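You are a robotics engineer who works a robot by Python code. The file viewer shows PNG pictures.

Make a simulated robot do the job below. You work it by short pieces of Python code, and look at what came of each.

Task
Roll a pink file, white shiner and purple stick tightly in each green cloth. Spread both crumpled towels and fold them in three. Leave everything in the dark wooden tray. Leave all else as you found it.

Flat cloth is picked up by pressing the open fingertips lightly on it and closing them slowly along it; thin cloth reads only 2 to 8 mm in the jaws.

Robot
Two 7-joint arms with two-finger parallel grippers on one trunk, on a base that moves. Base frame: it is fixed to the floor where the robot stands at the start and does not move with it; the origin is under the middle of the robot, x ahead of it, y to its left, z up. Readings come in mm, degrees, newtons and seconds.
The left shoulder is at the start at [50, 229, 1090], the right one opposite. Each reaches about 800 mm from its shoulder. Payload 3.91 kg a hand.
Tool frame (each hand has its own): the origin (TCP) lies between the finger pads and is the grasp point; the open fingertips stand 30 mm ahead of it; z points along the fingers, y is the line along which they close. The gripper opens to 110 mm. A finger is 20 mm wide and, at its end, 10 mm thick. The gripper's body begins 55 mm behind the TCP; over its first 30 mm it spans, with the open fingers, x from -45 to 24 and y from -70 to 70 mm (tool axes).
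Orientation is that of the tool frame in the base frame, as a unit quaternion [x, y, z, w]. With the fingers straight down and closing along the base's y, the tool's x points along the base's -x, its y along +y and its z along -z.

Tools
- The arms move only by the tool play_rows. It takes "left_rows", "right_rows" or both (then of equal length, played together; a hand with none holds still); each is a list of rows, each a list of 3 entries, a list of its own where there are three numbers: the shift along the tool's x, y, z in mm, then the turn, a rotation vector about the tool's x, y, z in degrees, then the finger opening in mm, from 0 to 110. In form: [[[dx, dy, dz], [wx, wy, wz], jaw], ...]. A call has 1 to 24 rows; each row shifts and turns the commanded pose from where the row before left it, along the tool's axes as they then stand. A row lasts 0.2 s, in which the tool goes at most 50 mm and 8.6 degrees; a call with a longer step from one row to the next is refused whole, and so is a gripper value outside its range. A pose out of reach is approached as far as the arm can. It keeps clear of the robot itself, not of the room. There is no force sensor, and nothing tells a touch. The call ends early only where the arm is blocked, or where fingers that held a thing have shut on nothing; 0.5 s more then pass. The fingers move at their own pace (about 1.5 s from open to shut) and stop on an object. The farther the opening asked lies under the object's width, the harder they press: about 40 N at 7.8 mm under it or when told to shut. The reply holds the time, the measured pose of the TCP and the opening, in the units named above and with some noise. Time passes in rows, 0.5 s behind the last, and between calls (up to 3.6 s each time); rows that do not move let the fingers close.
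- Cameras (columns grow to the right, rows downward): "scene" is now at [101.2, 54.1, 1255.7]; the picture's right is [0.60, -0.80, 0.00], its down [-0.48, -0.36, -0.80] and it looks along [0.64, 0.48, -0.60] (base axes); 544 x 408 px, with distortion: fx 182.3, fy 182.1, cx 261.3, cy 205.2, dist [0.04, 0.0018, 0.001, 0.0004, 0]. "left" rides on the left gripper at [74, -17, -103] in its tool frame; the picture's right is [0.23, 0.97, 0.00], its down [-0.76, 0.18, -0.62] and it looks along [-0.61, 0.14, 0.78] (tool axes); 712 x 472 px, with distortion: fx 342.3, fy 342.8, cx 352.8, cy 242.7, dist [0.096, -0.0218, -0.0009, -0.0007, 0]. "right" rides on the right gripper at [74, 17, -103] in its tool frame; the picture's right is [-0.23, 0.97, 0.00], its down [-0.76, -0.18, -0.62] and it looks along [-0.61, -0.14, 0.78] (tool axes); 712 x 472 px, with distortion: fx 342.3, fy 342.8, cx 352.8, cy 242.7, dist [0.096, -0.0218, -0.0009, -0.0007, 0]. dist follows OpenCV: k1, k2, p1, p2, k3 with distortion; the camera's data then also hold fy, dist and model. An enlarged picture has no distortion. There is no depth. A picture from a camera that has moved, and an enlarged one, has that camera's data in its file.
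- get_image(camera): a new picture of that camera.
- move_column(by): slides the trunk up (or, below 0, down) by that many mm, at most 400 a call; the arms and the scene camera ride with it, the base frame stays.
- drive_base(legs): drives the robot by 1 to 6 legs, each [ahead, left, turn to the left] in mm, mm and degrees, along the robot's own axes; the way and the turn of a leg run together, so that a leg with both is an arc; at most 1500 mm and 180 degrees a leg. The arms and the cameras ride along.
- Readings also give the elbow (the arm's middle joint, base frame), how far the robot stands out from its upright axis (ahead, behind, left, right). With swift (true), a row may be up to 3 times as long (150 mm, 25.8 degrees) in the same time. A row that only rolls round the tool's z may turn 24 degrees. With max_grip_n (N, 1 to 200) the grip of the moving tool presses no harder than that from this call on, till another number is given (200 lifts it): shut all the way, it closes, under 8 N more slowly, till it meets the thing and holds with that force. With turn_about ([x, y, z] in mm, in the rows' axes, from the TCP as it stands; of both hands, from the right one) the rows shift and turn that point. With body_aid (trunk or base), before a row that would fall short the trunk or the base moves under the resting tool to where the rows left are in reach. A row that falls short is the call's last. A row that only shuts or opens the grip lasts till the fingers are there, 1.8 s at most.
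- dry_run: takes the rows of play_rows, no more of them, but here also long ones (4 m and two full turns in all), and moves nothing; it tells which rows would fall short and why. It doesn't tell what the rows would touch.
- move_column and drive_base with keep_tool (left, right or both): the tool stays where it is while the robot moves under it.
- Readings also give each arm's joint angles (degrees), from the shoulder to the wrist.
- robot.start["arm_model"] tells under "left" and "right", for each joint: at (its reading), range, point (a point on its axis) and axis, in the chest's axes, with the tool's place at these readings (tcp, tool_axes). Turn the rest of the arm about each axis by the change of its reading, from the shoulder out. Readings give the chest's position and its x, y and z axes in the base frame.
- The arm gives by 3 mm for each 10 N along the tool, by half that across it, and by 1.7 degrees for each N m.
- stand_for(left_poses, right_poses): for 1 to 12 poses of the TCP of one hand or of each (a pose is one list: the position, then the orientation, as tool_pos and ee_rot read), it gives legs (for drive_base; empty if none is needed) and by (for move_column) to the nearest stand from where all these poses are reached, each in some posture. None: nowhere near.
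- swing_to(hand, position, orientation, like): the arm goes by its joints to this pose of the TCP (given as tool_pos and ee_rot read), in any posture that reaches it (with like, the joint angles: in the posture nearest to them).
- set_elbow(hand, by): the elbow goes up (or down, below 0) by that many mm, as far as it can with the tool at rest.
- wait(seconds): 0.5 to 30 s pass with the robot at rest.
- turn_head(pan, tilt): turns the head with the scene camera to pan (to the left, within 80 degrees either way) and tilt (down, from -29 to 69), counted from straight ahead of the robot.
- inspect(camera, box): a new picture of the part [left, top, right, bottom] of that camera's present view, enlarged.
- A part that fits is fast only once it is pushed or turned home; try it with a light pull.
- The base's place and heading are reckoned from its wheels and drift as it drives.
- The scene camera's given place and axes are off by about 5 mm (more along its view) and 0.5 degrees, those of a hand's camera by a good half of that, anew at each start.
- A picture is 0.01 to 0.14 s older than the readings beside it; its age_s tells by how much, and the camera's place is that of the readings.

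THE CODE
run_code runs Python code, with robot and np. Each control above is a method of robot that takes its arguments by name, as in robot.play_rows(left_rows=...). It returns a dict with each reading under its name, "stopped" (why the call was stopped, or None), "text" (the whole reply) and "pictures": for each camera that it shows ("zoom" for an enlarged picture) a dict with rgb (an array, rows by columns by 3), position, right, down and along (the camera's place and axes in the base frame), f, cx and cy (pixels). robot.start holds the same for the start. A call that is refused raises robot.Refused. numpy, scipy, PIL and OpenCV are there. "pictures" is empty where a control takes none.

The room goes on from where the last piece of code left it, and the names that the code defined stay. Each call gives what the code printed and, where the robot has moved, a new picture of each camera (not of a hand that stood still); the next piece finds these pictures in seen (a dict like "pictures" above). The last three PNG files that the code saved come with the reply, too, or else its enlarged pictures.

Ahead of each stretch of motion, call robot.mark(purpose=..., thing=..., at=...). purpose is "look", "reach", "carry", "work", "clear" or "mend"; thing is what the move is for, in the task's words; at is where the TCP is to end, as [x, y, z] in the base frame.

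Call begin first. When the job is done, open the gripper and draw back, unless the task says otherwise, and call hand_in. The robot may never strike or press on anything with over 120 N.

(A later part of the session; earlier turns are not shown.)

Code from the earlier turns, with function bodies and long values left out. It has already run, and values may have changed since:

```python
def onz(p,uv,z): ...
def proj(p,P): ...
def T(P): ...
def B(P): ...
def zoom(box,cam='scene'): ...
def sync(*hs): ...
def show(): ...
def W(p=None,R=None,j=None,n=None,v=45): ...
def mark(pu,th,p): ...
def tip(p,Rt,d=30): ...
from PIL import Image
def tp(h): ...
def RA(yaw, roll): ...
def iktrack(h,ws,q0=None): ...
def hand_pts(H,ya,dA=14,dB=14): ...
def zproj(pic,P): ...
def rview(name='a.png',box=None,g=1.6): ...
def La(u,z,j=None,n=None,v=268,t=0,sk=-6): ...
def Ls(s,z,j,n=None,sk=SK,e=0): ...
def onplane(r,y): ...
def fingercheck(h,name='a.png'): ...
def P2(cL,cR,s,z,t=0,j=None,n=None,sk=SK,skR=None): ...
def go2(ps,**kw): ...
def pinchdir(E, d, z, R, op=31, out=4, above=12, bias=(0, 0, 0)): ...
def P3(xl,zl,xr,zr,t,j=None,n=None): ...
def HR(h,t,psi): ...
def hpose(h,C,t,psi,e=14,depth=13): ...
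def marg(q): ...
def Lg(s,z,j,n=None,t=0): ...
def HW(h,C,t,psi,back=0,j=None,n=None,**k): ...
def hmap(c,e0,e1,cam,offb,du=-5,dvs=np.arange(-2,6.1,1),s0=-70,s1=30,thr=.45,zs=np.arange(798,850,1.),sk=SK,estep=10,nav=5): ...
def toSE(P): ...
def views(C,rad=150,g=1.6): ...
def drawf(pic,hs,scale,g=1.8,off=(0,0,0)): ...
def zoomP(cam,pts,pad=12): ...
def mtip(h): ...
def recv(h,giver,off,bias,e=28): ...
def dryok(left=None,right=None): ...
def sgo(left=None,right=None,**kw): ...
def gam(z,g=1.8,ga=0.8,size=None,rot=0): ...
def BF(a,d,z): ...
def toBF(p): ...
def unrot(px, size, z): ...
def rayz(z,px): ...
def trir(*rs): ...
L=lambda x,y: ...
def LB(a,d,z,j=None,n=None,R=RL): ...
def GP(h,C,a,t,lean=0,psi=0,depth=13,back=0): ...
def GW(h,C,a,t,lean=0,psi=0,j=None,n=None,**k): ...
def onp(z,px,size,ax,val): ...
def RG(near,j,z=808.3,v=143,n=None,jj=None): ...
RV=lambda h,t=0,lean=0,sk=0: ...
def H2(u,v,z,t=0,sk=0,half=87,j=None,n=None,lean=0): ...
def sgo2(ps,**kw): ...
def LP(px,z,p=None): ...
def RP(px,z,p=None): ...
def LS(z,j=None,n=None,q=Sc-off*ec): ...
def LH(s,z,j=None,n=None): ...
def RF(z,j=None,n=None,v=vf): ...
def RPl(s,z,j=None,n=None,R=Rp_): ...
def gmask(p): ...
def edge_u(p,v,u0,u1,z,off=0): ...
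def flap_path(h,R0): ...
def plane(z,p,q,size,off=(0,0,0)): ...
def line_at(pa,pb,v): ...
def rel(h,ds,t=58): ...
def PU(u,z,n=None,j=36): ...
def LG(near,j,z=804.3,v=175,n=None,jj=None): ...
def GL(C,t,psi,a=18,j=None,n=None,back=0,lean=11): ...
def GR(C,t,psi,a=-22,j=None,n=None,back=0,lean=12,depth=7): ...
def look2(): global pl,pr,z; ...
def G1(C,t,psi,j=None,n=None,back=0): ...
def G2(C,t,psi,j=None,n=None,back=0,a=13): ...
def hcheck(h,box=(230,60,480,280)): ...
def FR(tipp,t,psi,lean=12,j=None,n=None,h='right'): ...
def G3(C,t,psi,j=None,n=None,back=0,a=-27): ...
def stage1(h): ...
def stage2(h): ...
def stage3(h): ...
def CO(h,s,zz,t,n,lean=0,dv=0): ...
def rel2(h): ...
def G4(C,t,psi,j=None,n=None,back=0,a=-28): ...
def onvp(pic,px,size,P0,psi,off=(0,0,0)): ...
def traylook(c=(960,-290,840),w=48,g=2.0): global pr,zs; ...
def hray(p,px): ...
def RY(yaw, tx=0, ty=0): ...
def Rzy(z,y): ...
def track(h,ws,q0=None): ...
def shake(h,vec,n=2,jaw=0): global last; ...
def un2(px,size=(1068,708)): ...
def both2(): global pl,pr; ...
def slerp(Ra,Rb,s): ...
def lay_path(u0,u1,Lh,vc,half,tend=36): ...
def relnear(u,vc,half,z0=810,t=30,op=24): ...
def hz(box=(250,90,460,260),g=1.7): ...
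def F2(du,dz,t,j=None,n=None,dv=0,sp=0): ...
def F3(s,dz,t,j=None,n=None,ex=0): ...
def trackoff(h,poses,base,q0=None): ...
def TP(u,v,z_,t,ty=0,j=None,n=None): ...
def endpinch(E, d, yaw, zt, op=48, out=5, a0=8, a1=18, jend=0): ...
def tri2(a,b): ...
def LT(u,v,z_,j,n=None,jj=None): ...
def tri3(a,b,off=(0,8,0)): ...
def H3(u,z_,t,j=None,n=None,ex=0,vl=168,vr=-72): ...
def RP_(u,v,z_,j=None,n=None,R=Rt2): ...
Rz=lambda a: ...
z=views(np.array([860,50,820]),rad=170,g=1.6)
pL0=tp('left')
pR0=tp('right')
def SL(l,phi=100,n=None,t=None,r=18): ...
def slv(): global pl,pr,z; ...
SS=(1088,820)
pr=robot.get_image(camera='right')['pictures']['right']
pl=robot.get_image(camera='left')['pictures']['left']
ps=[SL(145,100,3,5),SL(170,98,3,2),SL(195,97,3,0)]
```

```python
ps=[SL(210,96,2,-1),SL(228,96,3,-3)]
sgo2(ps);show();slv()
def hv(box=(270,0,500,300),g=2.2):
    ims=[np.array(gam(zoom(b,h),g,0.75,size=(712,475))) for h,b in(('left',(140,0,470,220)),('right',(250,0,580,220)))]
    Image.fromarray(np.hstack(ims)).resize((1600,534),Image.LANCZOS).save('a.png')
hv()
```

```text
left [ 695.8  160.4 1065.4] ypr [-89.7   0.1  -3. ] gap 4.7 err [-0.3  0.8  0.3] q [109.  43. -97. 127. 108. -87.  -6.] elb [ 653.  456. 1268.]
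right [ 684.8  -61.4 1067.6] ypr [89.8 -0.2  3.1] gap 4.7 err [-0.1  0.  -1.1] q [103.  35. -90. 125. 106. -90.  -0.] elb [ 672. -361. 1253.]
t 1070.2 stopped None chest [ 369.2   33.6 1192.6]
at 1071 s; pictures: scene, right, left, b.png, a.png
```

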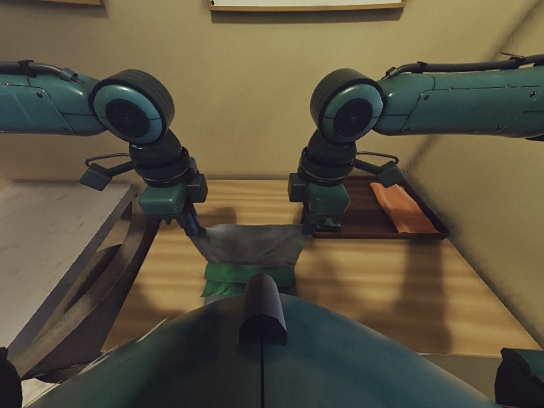

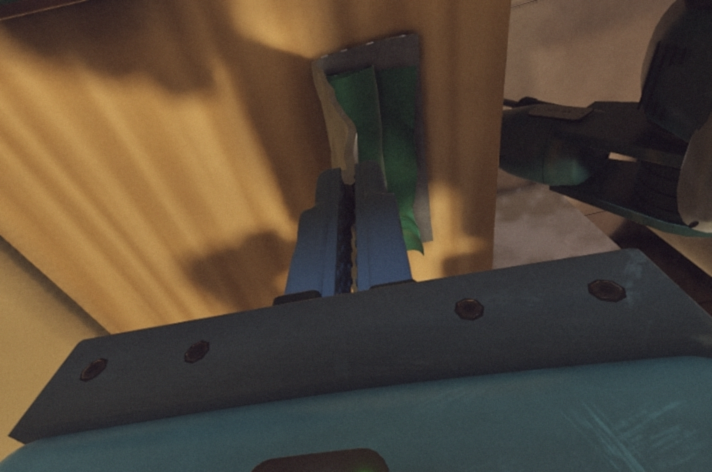

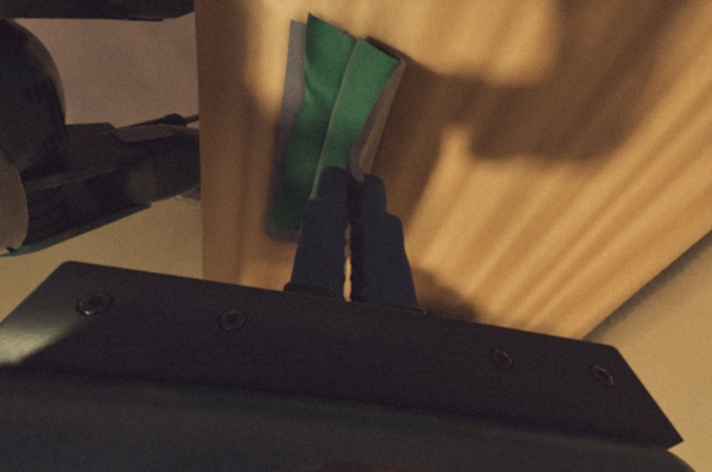

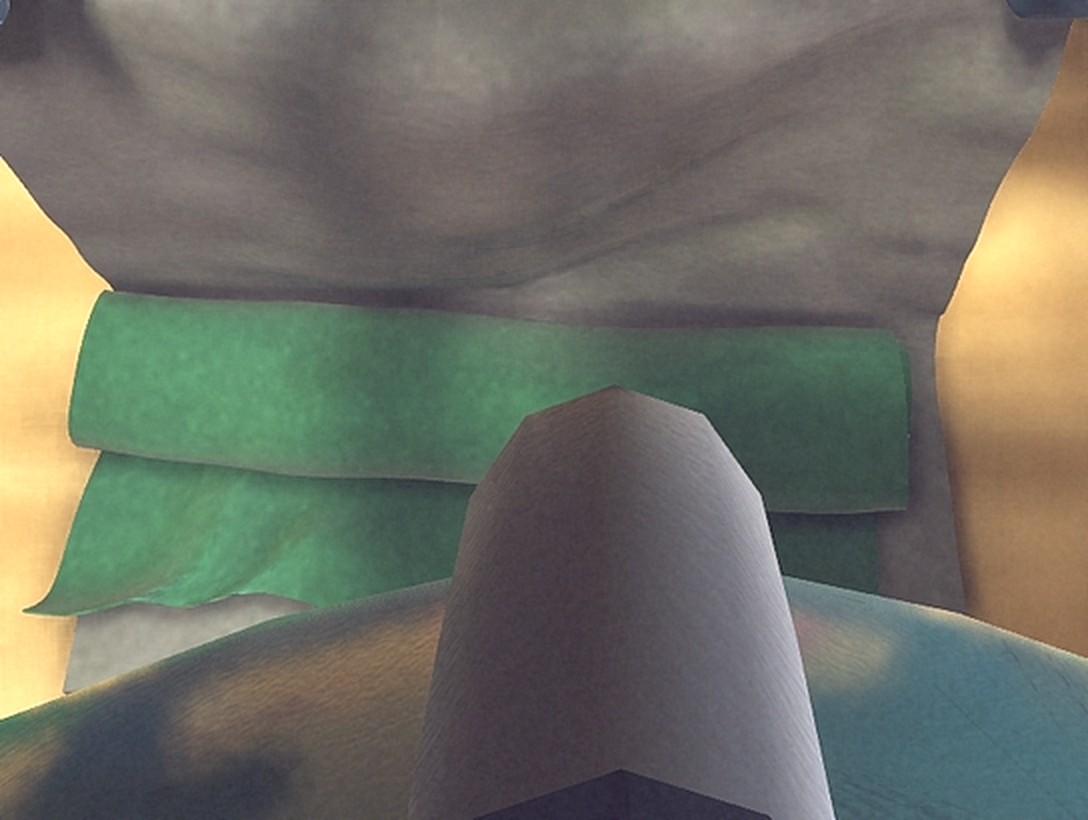

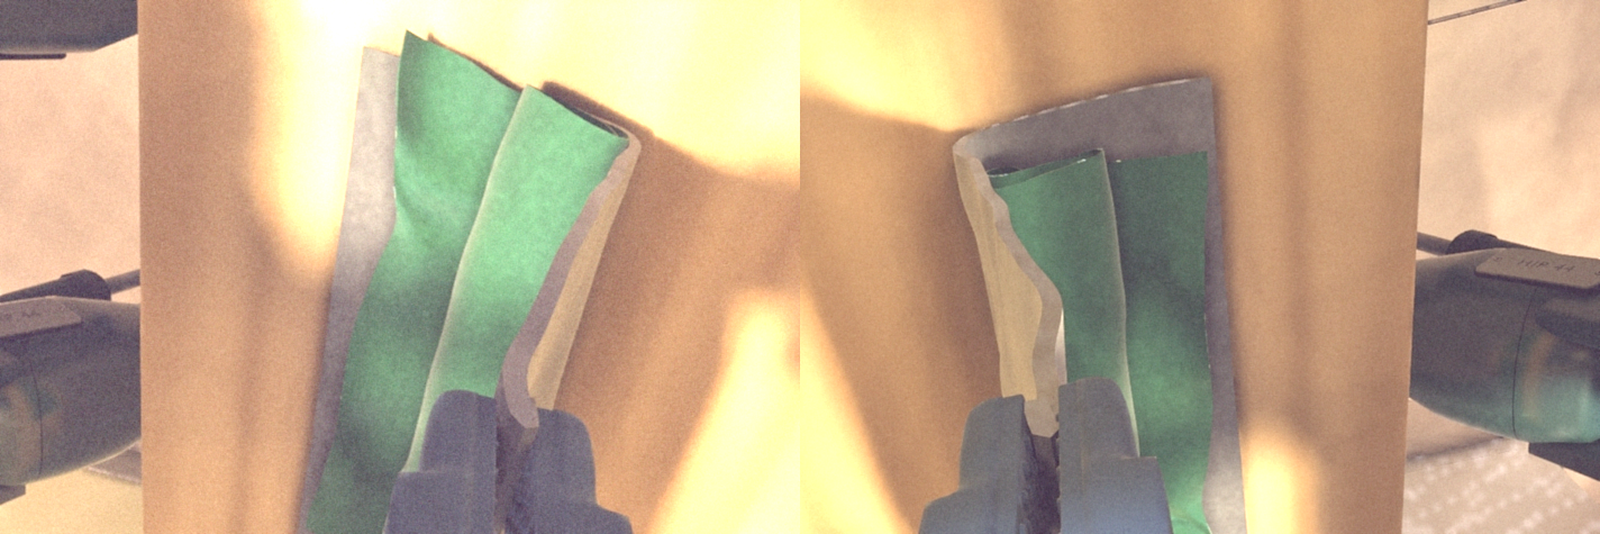

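```python
ps=[SL(250,95,3,-5),SL(272,94,3,-7)]
sgo2(ps);show();slv();hv()
```

```text
left [ 658.6  160.2 1109.4] ypr [-89.7   0.1  -7. ] gap 4.7 err [-0.8  0.6  0.6] q [113.  44. -91. 129. 119. -91.  -3.] elb [ 644.  458. 1286.]
right [ 646.8  -61.5 1111.5] ypr [90.  -0.2  7. ] gap 4.7 err [-1.5 -0.1 -0.9] q [107.  35. -84. 127. 118. -94.   3.] elb [ 667. -361. 1273.]
t 1072.8 stopped None chest [ 368.9   33.6 1192.6]
at 1074 s; pictures: scene, right, left, b.png, a.png
```

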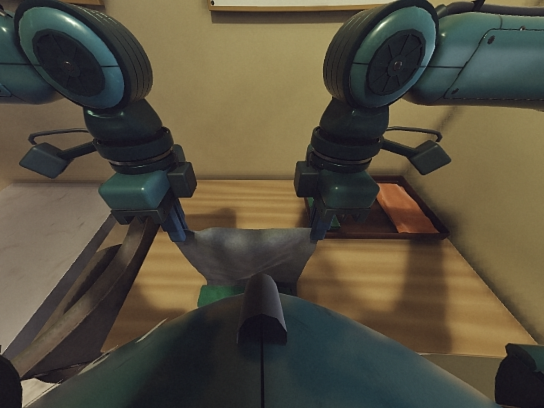

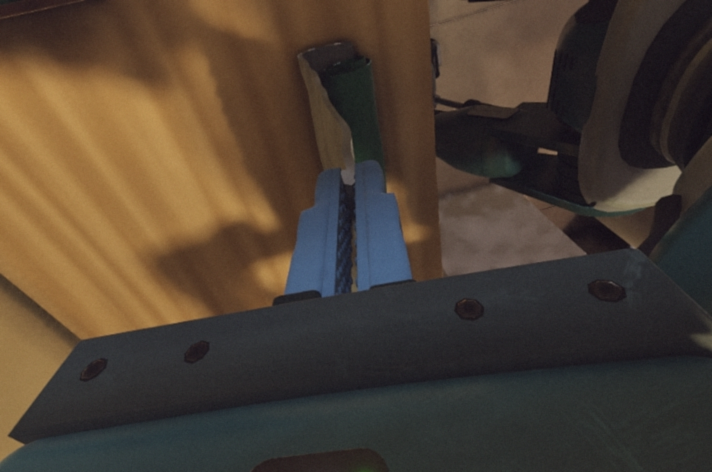

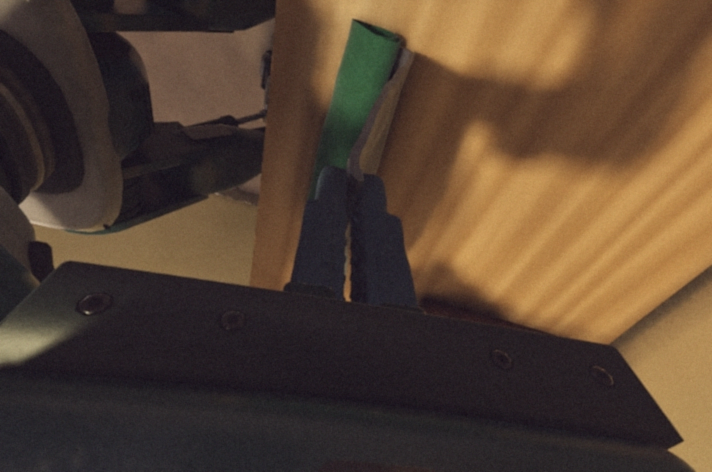

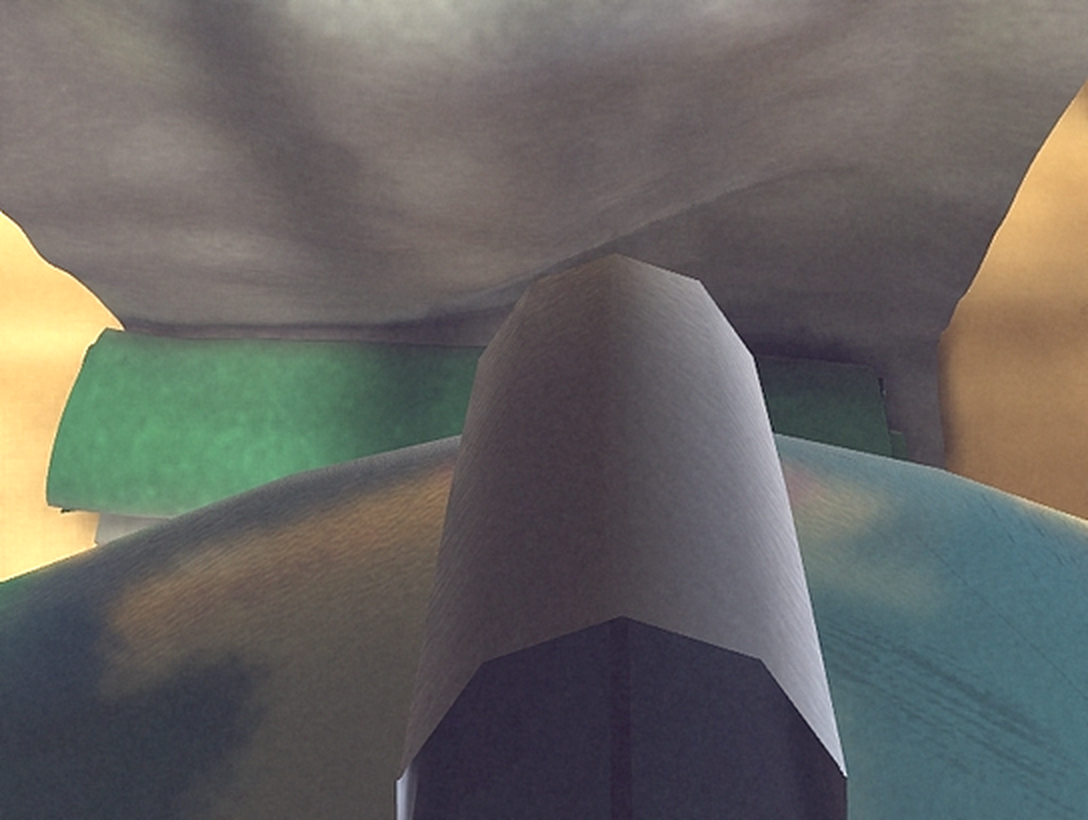

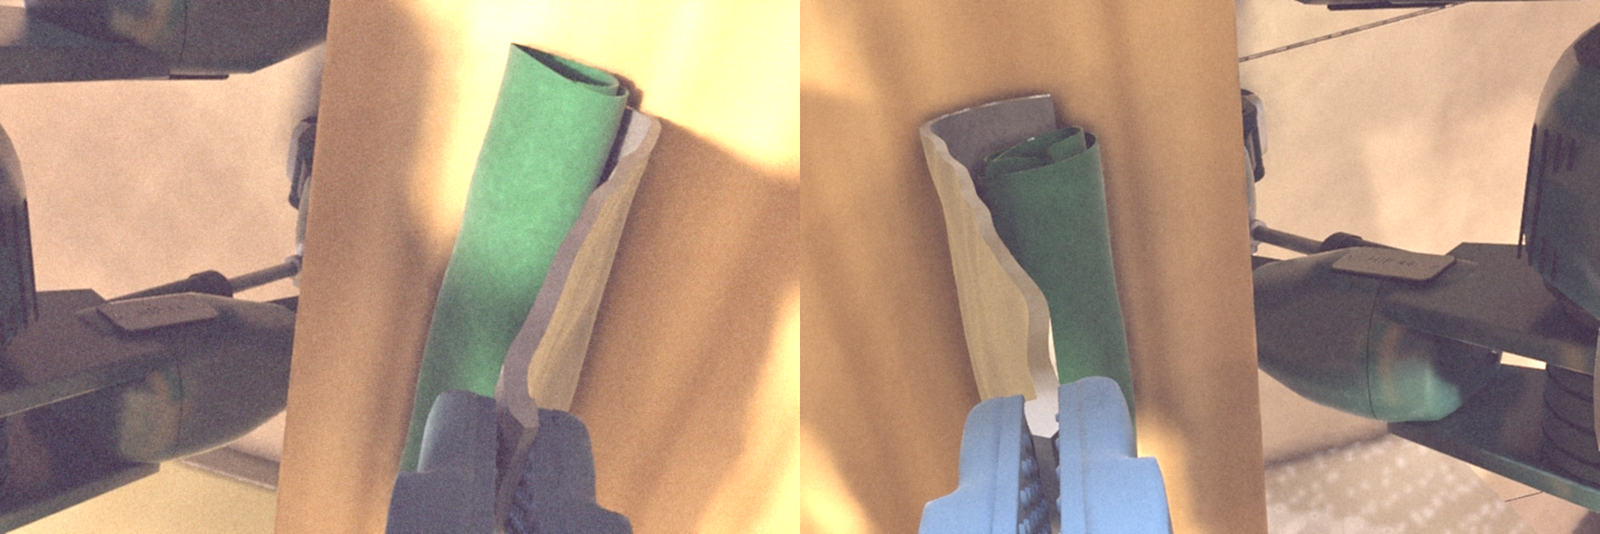

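```python
sgo2([SL(290,93,3,-8),(W(n=2),W(n=2))]);show();slv();hv()
```

```text
left [ 645.7  160.1 1127.3] ypr [-89.7   0.2  -8.1] gap 4.7 err [-0.2  0.5  0.7] q [115.  44. -89. 130. 124. -93.  -2.] elb [ 640.  459. 1294.]
right [ 633.8  -61.3 1129.5] ypr [90.  -0.2  8. ] gap 4.7 err [-1.   0.1 -0.7] q [109.  34. -82. 127. 122. -95.   5.] elb [ 664. -359. 1282.]
t 1074.6 stopped None chest [ 369.2   33.6 1192.6]
at 1076 s; pictures: scene, right, left, b.png, a.png
```

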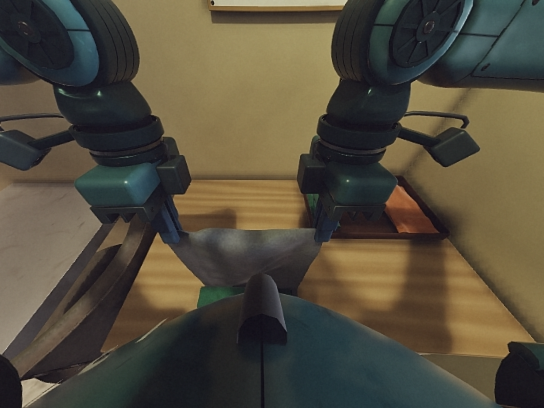

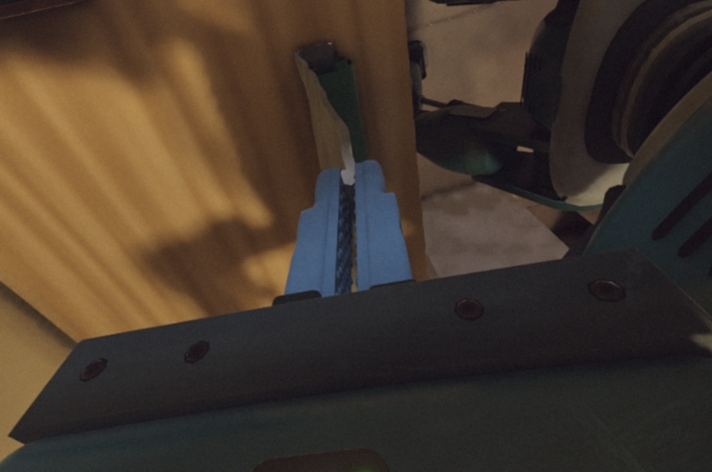

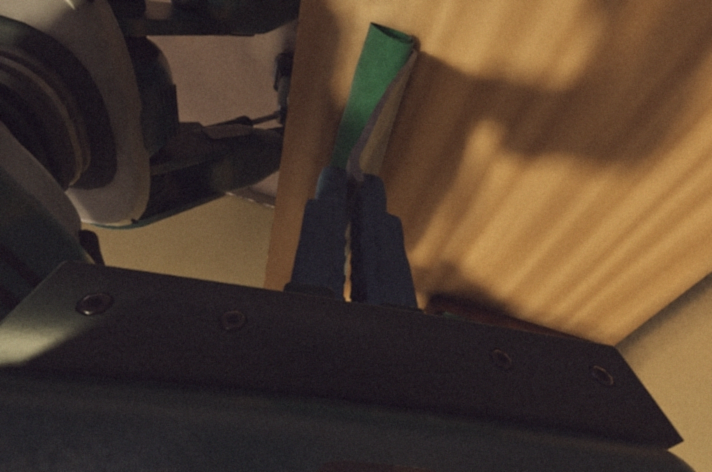

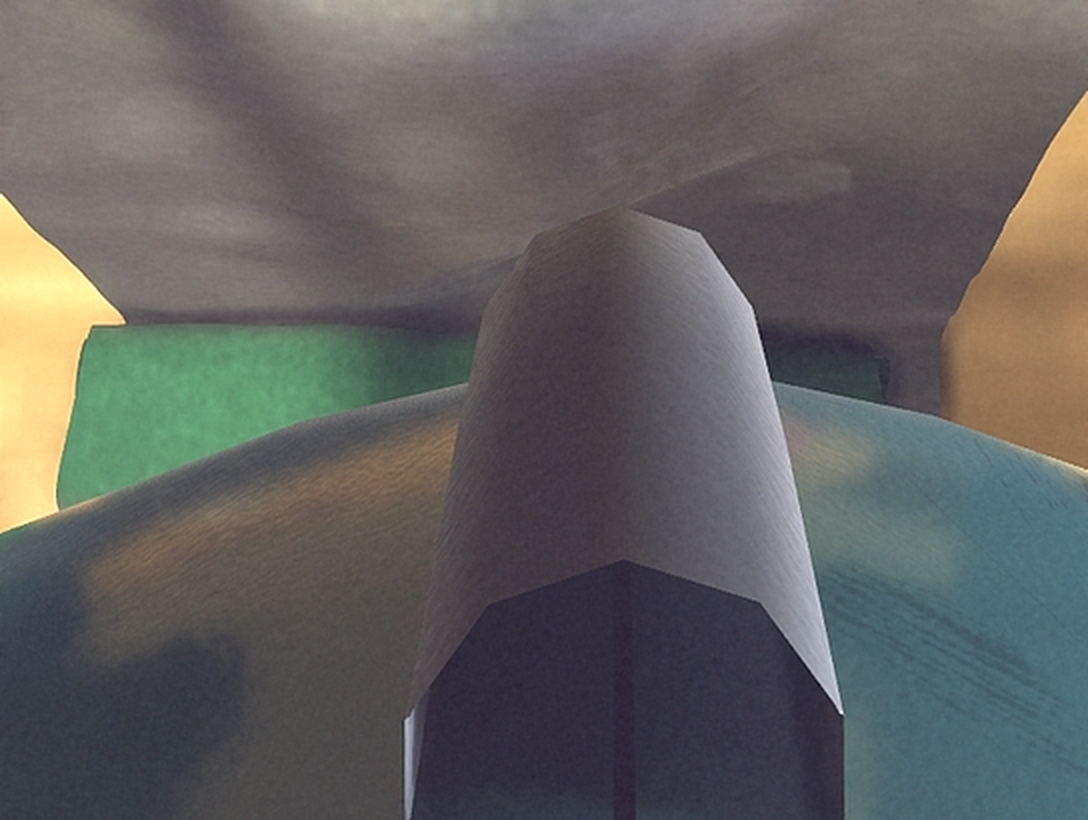

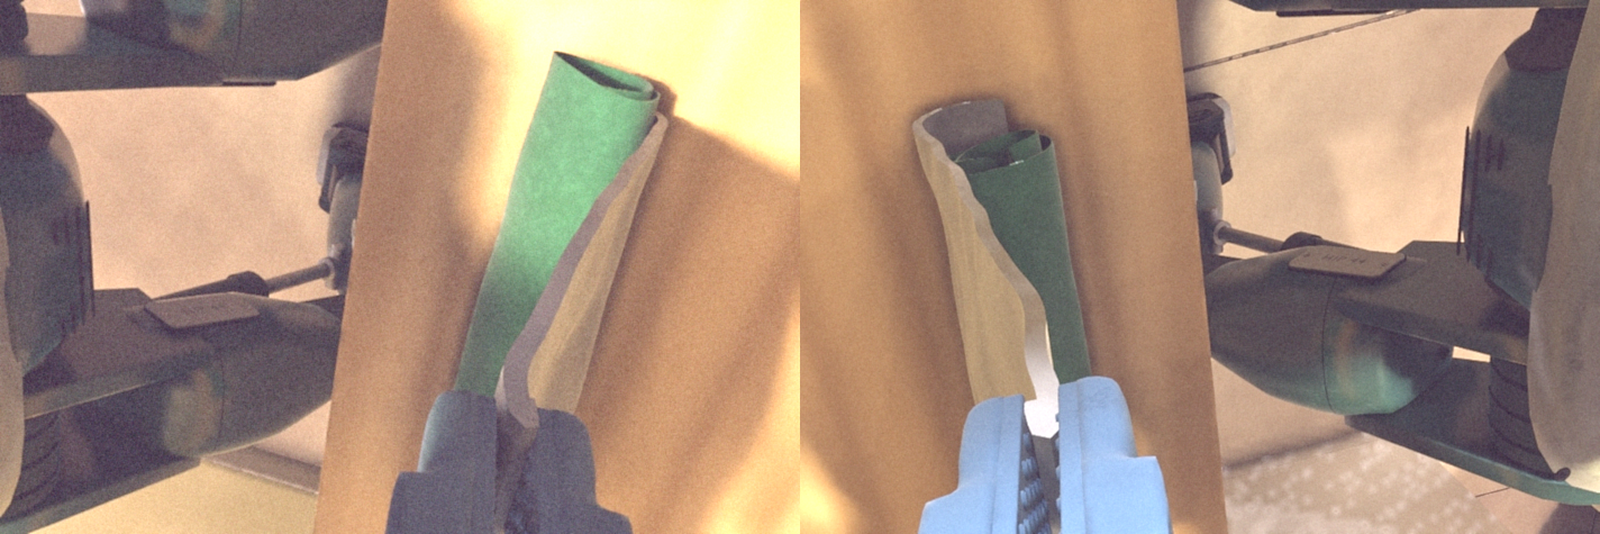

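```python
ps=[SL(260,86,3,-6),SL(200,84,3,-5),SL(140,82,3,-5),SL(85,78,3,-6),SL(45,62,2,-7),F2(-1,16,-8,0,2)]
track('left',[p[0] for p in ps][-2:]);track('right',[p[1] for p in ps][-2:])
mark('work','grey towel',pR0+[0,0,16])
sgo2(ps);show()
ps=[F2(3,17,-7,14,1),F2(9,19,-5,32,2),F2(10,48,0,36,2)]
mark('clear','grey towel',pR0+[10,0,48])
sgo2(ps);show()
z=views(np.array([790,50,820]),rad=230,g=1.5)
```

```text
left [928. 160. 870.] [  83.   18. -105.   57.   98.  -77.  -50.] err 0.0 elb [ 722.  332. 1149.]
left [951. 160. 844.] [  79.   10. -104.   41.   99.  -78.  -59.] err 0.0 elb [ 725.  293. 1127.]
right [917. -61. 873.] [  81.   12. -100.   56.   94.  -80.  -47.] err 0.0 elb [ 717. -248. 1139.]
right [939. -61. 848.] [ 77.   5. -99.  39.  94. -80. -56.] err 0.0 elb [ 718. -208. 1121.]
left [949.6 160.2 844.7] ypr [-89.9  -0.2  -7.9] gap 4.7 err [-0.9  0.6  0.4] q [  78.   11. -103.   41.   98.  -78.  -59.] elb [ 724.  295. 1127.]
right [938.3 -60.7 846.6] ypr [90.   0.1  8. ] gap 4.4 err [-1.1  0.8 -1.3] q [ 76.   5. -97.  39.  92. -81. -56.] elb [ 717. -207. 1117.]
t 1079.4 stopped None chest [ 368.8   33.4 1192.8]
left [956.9 160.  877.2] ypr [-90.1   0.1  -0.1] gap 35.6 err [-0.5  0.3  0.6] q [  84.   17. -106.   56.   96.  -72.  -50.] elb [ 724.  328. 1157.]
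right [945.  -60.3 879.2] ypr [90.1 -0.1 -0.1] gap 35.6 err [-1.2  1.1 -1. ] q [  82.   12. -100.   55.   90.  -76.  -47.] elb [ 719. -243. 1144.]
t 1081.0 stopped None chest [ 369.1   33.7 1192.4]
at 1081 s; pictures: scene, right, left, b.png, a.png
```

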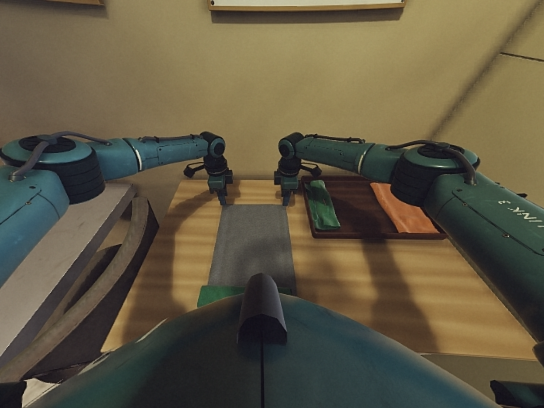

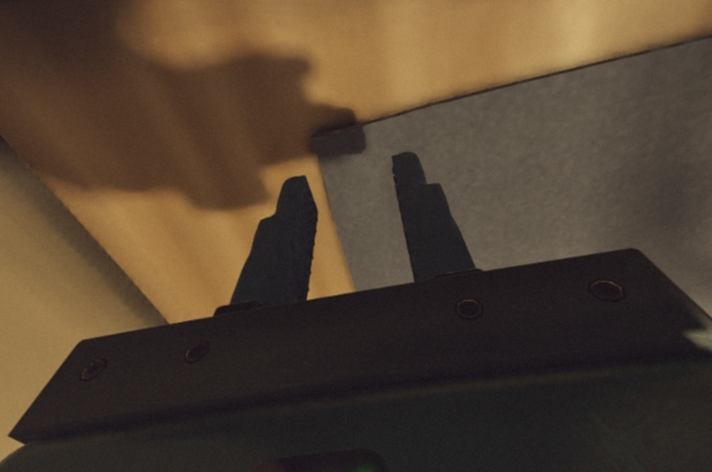

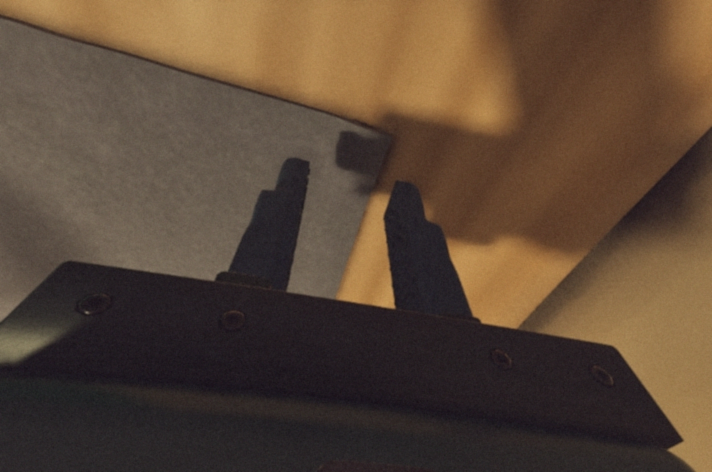

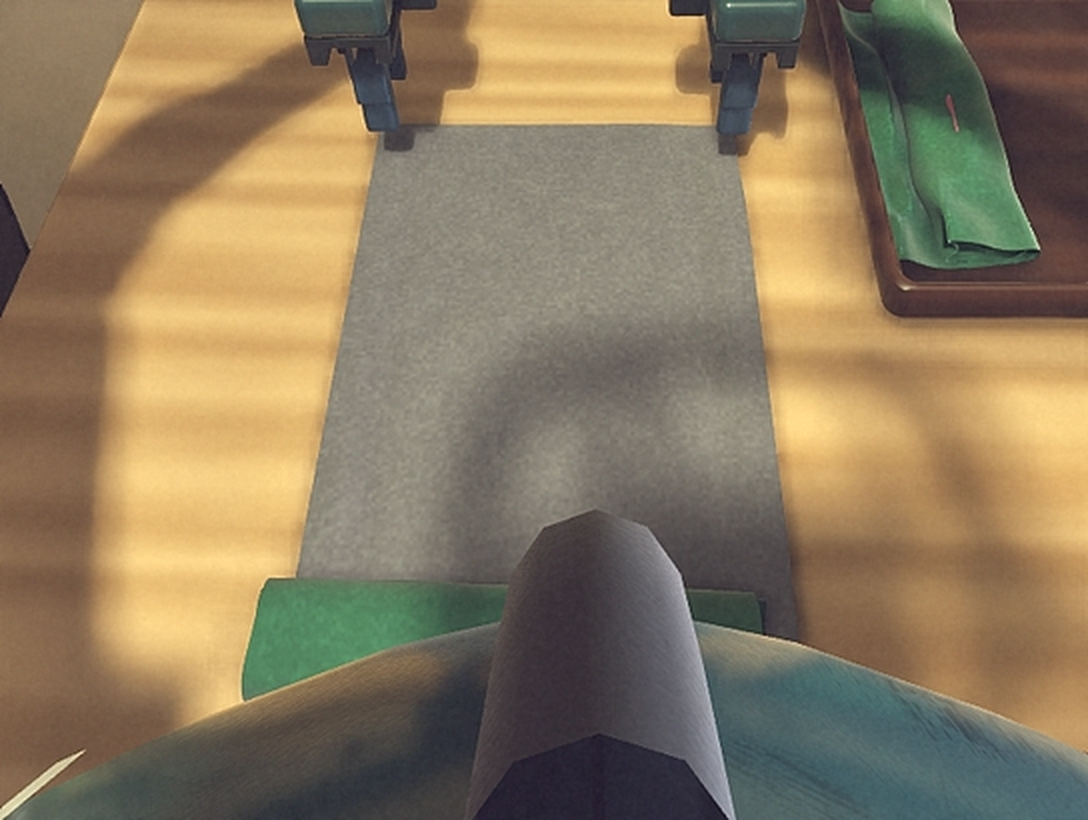

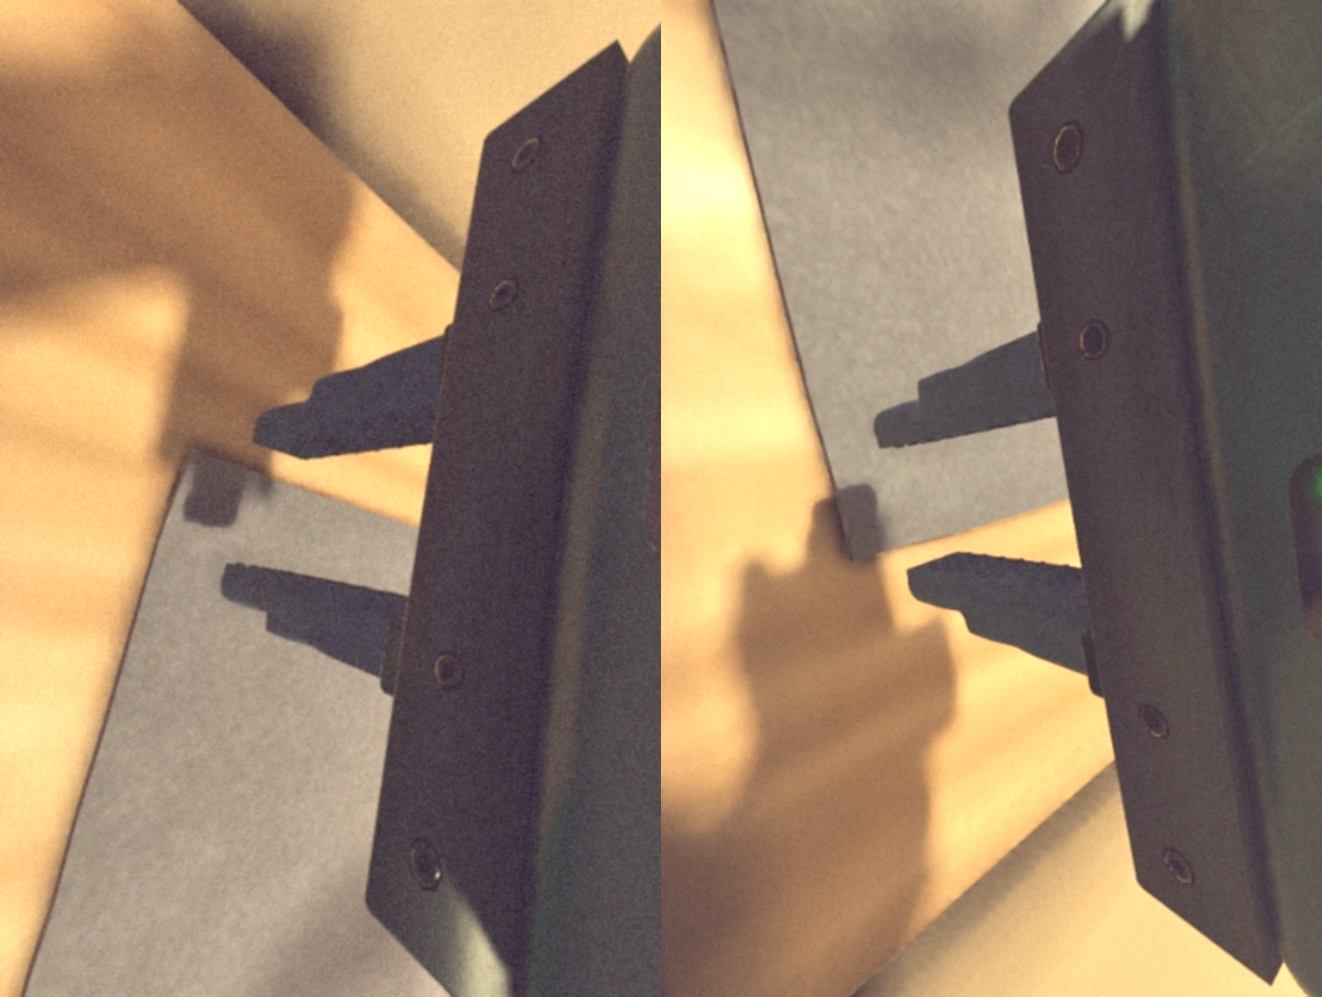

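```python
RLr=RV('left',0,3,0)
Rt1=RY(45,8,0)
wr=[W(tip(np.array([950,-130,895.]),Rt1),Rt1,60,n=6),RP_(952,-214,878,70,6)]
wl=[W(tip(np.array([930,235,905.]),RLr),RLr,38)]
mark('reach','green cloth',[952,-214,878])
sgo(left=wl,right=wr,max_grip_n=6);show()
traylook((960,-220,840),w=40,g=2.0)
```

```text
left [929.3 237.2 935.3] ypr [-89.9   2.8   0. ] gap 38.7 err [-0.7  0.6  0.3] q [  90.   35. -103.   74.   96.  -76.  -51.] elb [ 691.  418. 1189.]
right [ 944.  -213.   905.8] ypr [-0.2 13.7  0.2] gap 69.4 err [-0.8  1.  -1.3] q [  84.   40. -100.   80.   79.  -66.   43.] elb [ 662. -383. 1164.]
t 1083.8 stopped None chest [ 368.9   33.6 1191.4]
at 1084 s; pictures: scene, right, left, b.png, a.png
```

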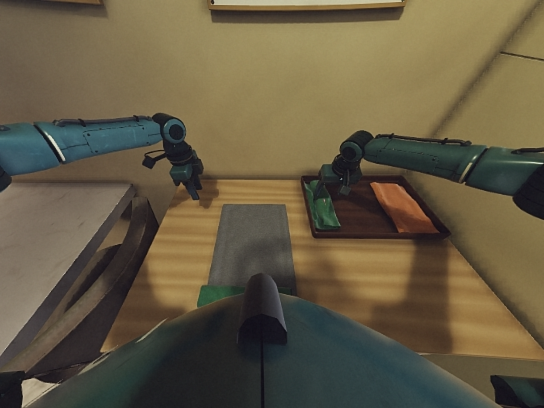

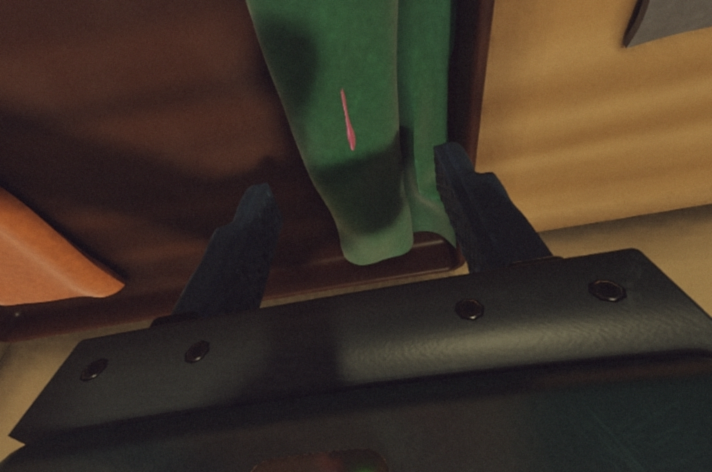

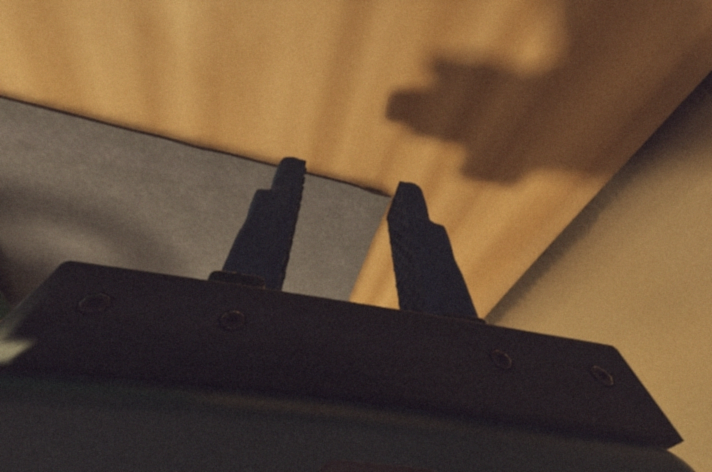

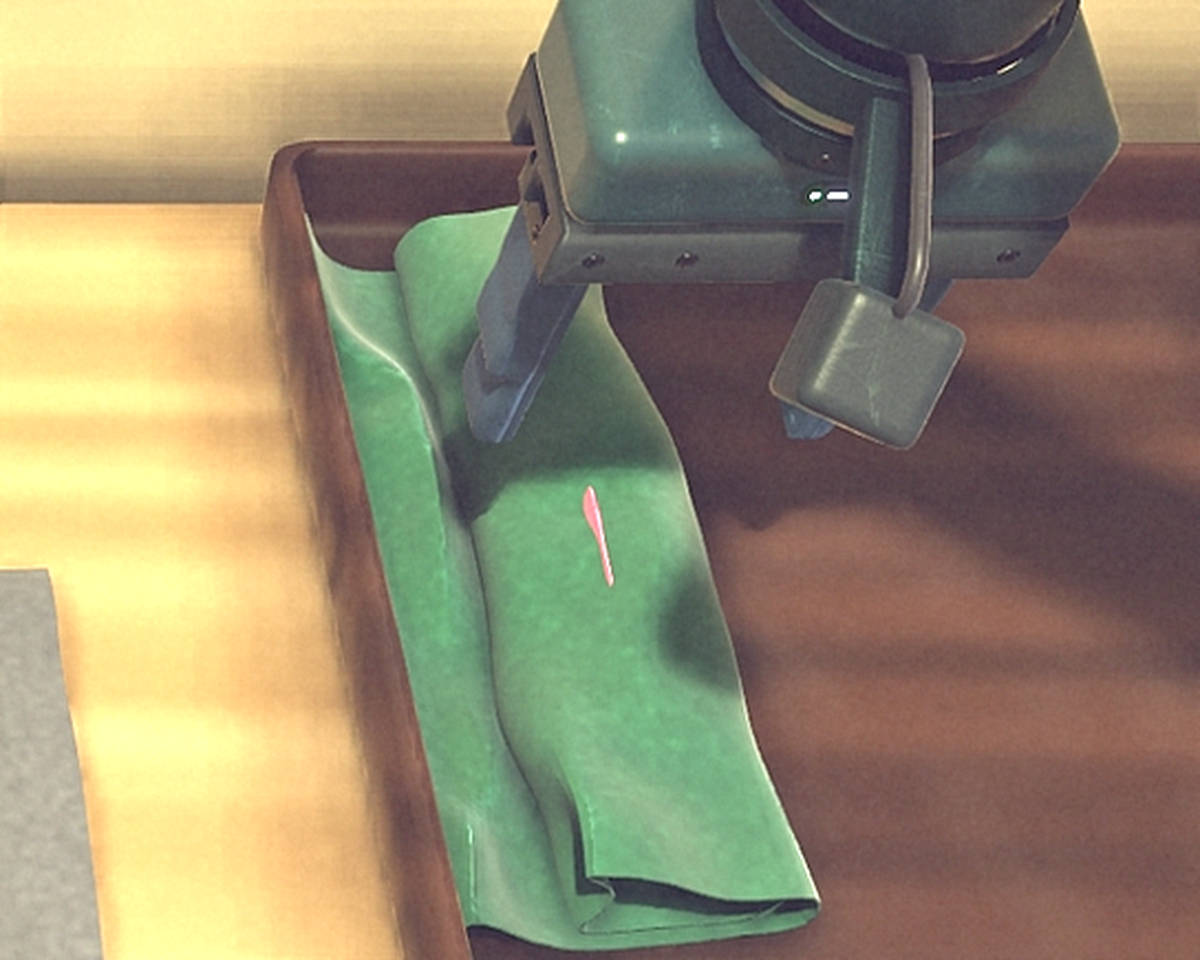

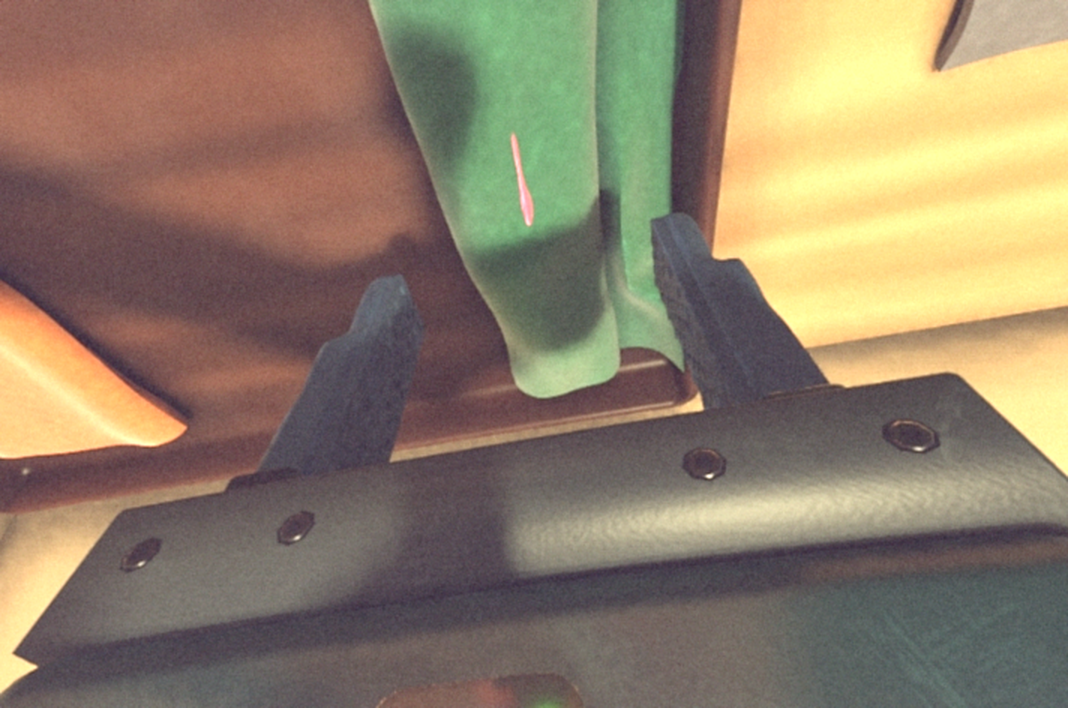

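```python
print([T(onz(pr,(a/1.5,b/1.5),zz)).round().tolist() for a,b,zz in((597,130,822),(602,220,822),(412,130,820),(450,230,820),(676,130,810))])
ws=[RP_(957,-214.5,846,67,2),RP_(961,-214.5,826,67,2),RP_(962,-214.5,815.5,67,1),RP_(962,-214.5,815.5,56,1),RP_(962,-214.5,815.5,46,1),W(j=0,n=1),W(n=4)]
mark('reach','green cloth',[962,-214,816])
sgo(right=ws,max_grip_n=6);show()
mark('carry','green cloth',[955,-215,900])
sgo(right=[RP_(960,-222,850,0,2),RP_(955,-225,905,0,3)]);show()
traylook((955,-225,870),w=44,g=2.0)
```

```text
[[941.0, -184.0, 822.0], [977.0, -186.0, 822.0], [927.0, -243.0, 820.0], [967.0, -245.0, 820.0], [955.0, -156.0, 810.0]]
left [929.2 237.  935.2] ypr [-89.9   2.8   0. ] gap 38.7 err [-0.8  0.4  0.2] q [  90.   35. -103.   74.   96.  -76.  -51.] elb [ 691.  418. 1189.]
right [ 953.8 -214.   843.8] ypr [-0.2 13.8  0.3] gap 32.0 err [-1.   0.5 -0.8] q [  78.   36. -101.   71.   77.  -59.   40.] elb [ 670. -364. 1133.]
t 1089.0 stopped None chest [ 369.2   33.4 1191.9]
STOPPED stopped in row 5 (right hand): the held thing left the tool; the commanded pose is now the measured one
left [929.  237.  935.3] ypr [-89.9   2.8   0. ] gap 38.7 err [-1.   0.4  0.3] q [  90.   35. -103.   74.   96.  -76.  -51.] elb [ 691.  418. 1189.]
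right [ 948.3 -223.5  913.8] ypr [-0.1 13.9  0.2] gap 18.2 err [0. 0. 0.] q [  85.   40. -100.   79.   80.  -66.   41.] elb [ 660. -386. 1169.]
t 1090.2 stopped stopped in row 5 (right hand): the held thing left the tool; the commanded pose is now the measured one chest [ 369.    33.3 1191.8]
at 1091 s; pictures: scene, right, b.png, a.png
```

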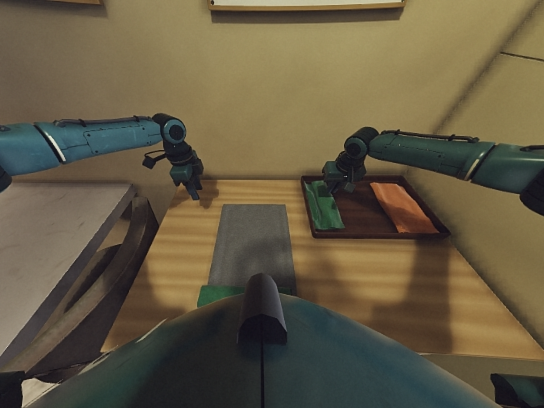

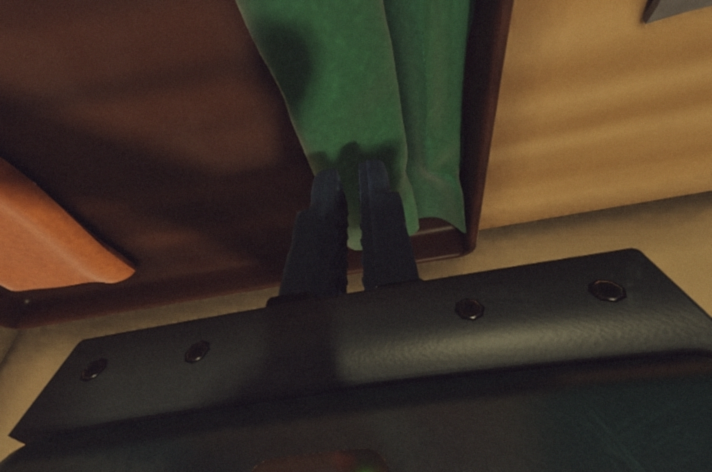

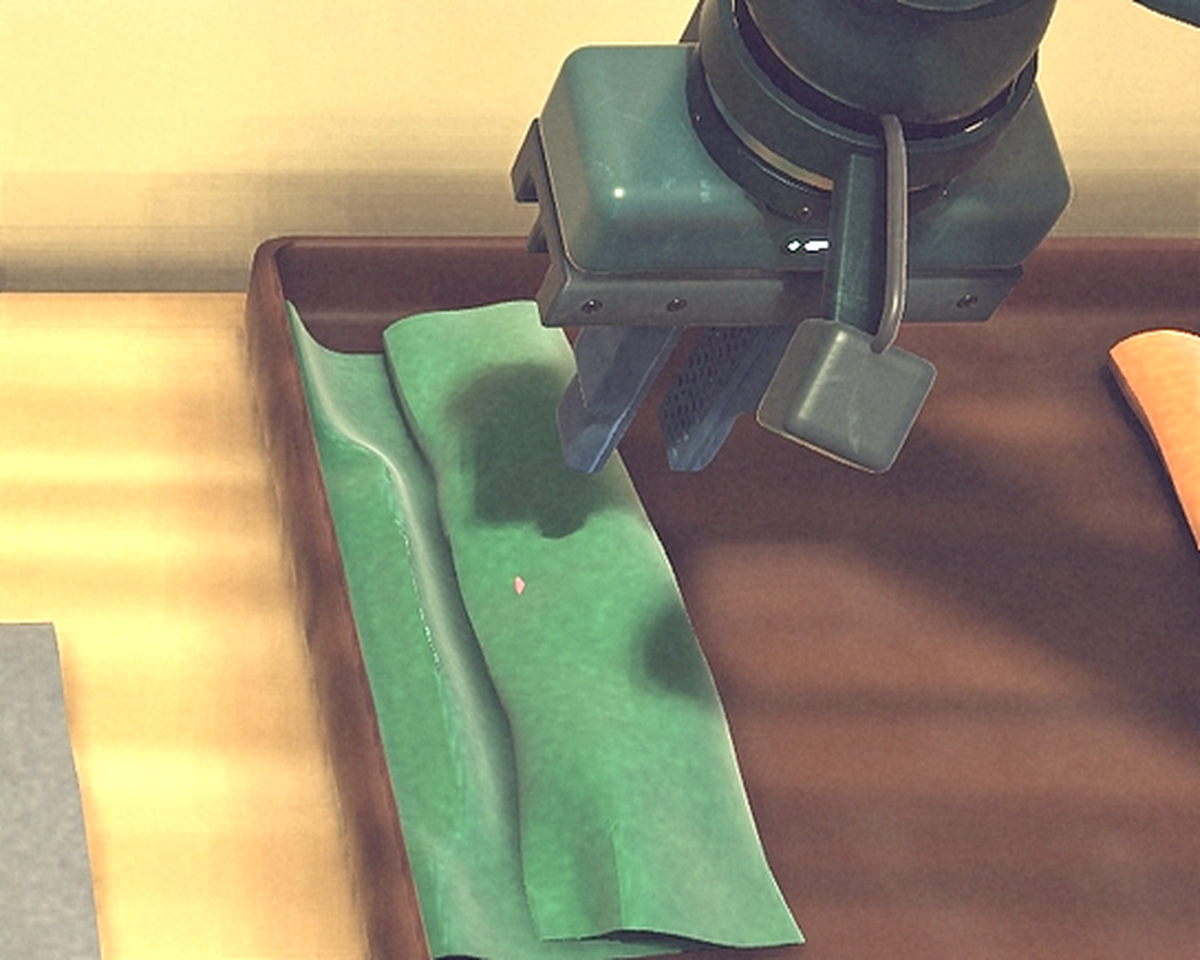

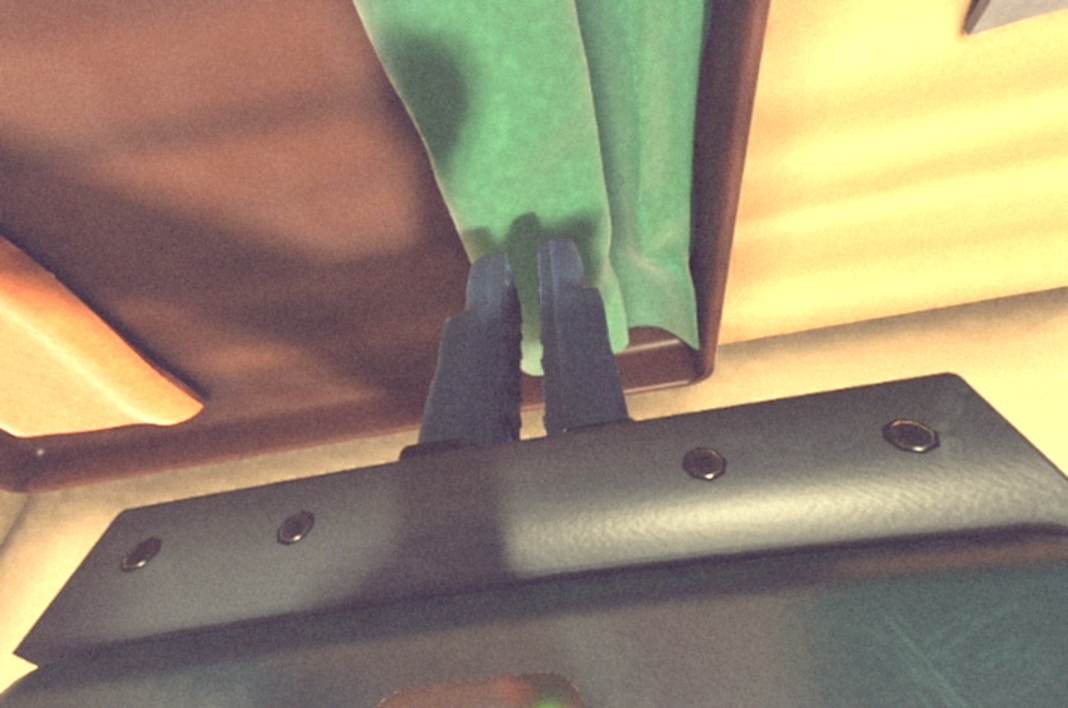

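```python
sync('right')
pr=robot.get_image(camera='right')['pictures']['right']
print([T(onz(pr,(a/1.5,b/1.5),zz)).round().tolist() for a,b,zz in((590,80,818),(600,140,818),(610,225,818),(395,90,818),(430,160,818),(465,240,818))])
z2=zoom([305,205,365,240]);gam(z2,2.2,0.8,size=(1200,900)).save('b.png')
```

```text
[[936.0, -194.0, 818.0], [957.0, -193.0, 818.0], [995.0, -193.0, 818.0], [924.0, -256.0, 818.0], [949.0, -255.0, 818.0], [986.0, -254.0, 818.0]]
at 1091 s; pictures: b.png
```

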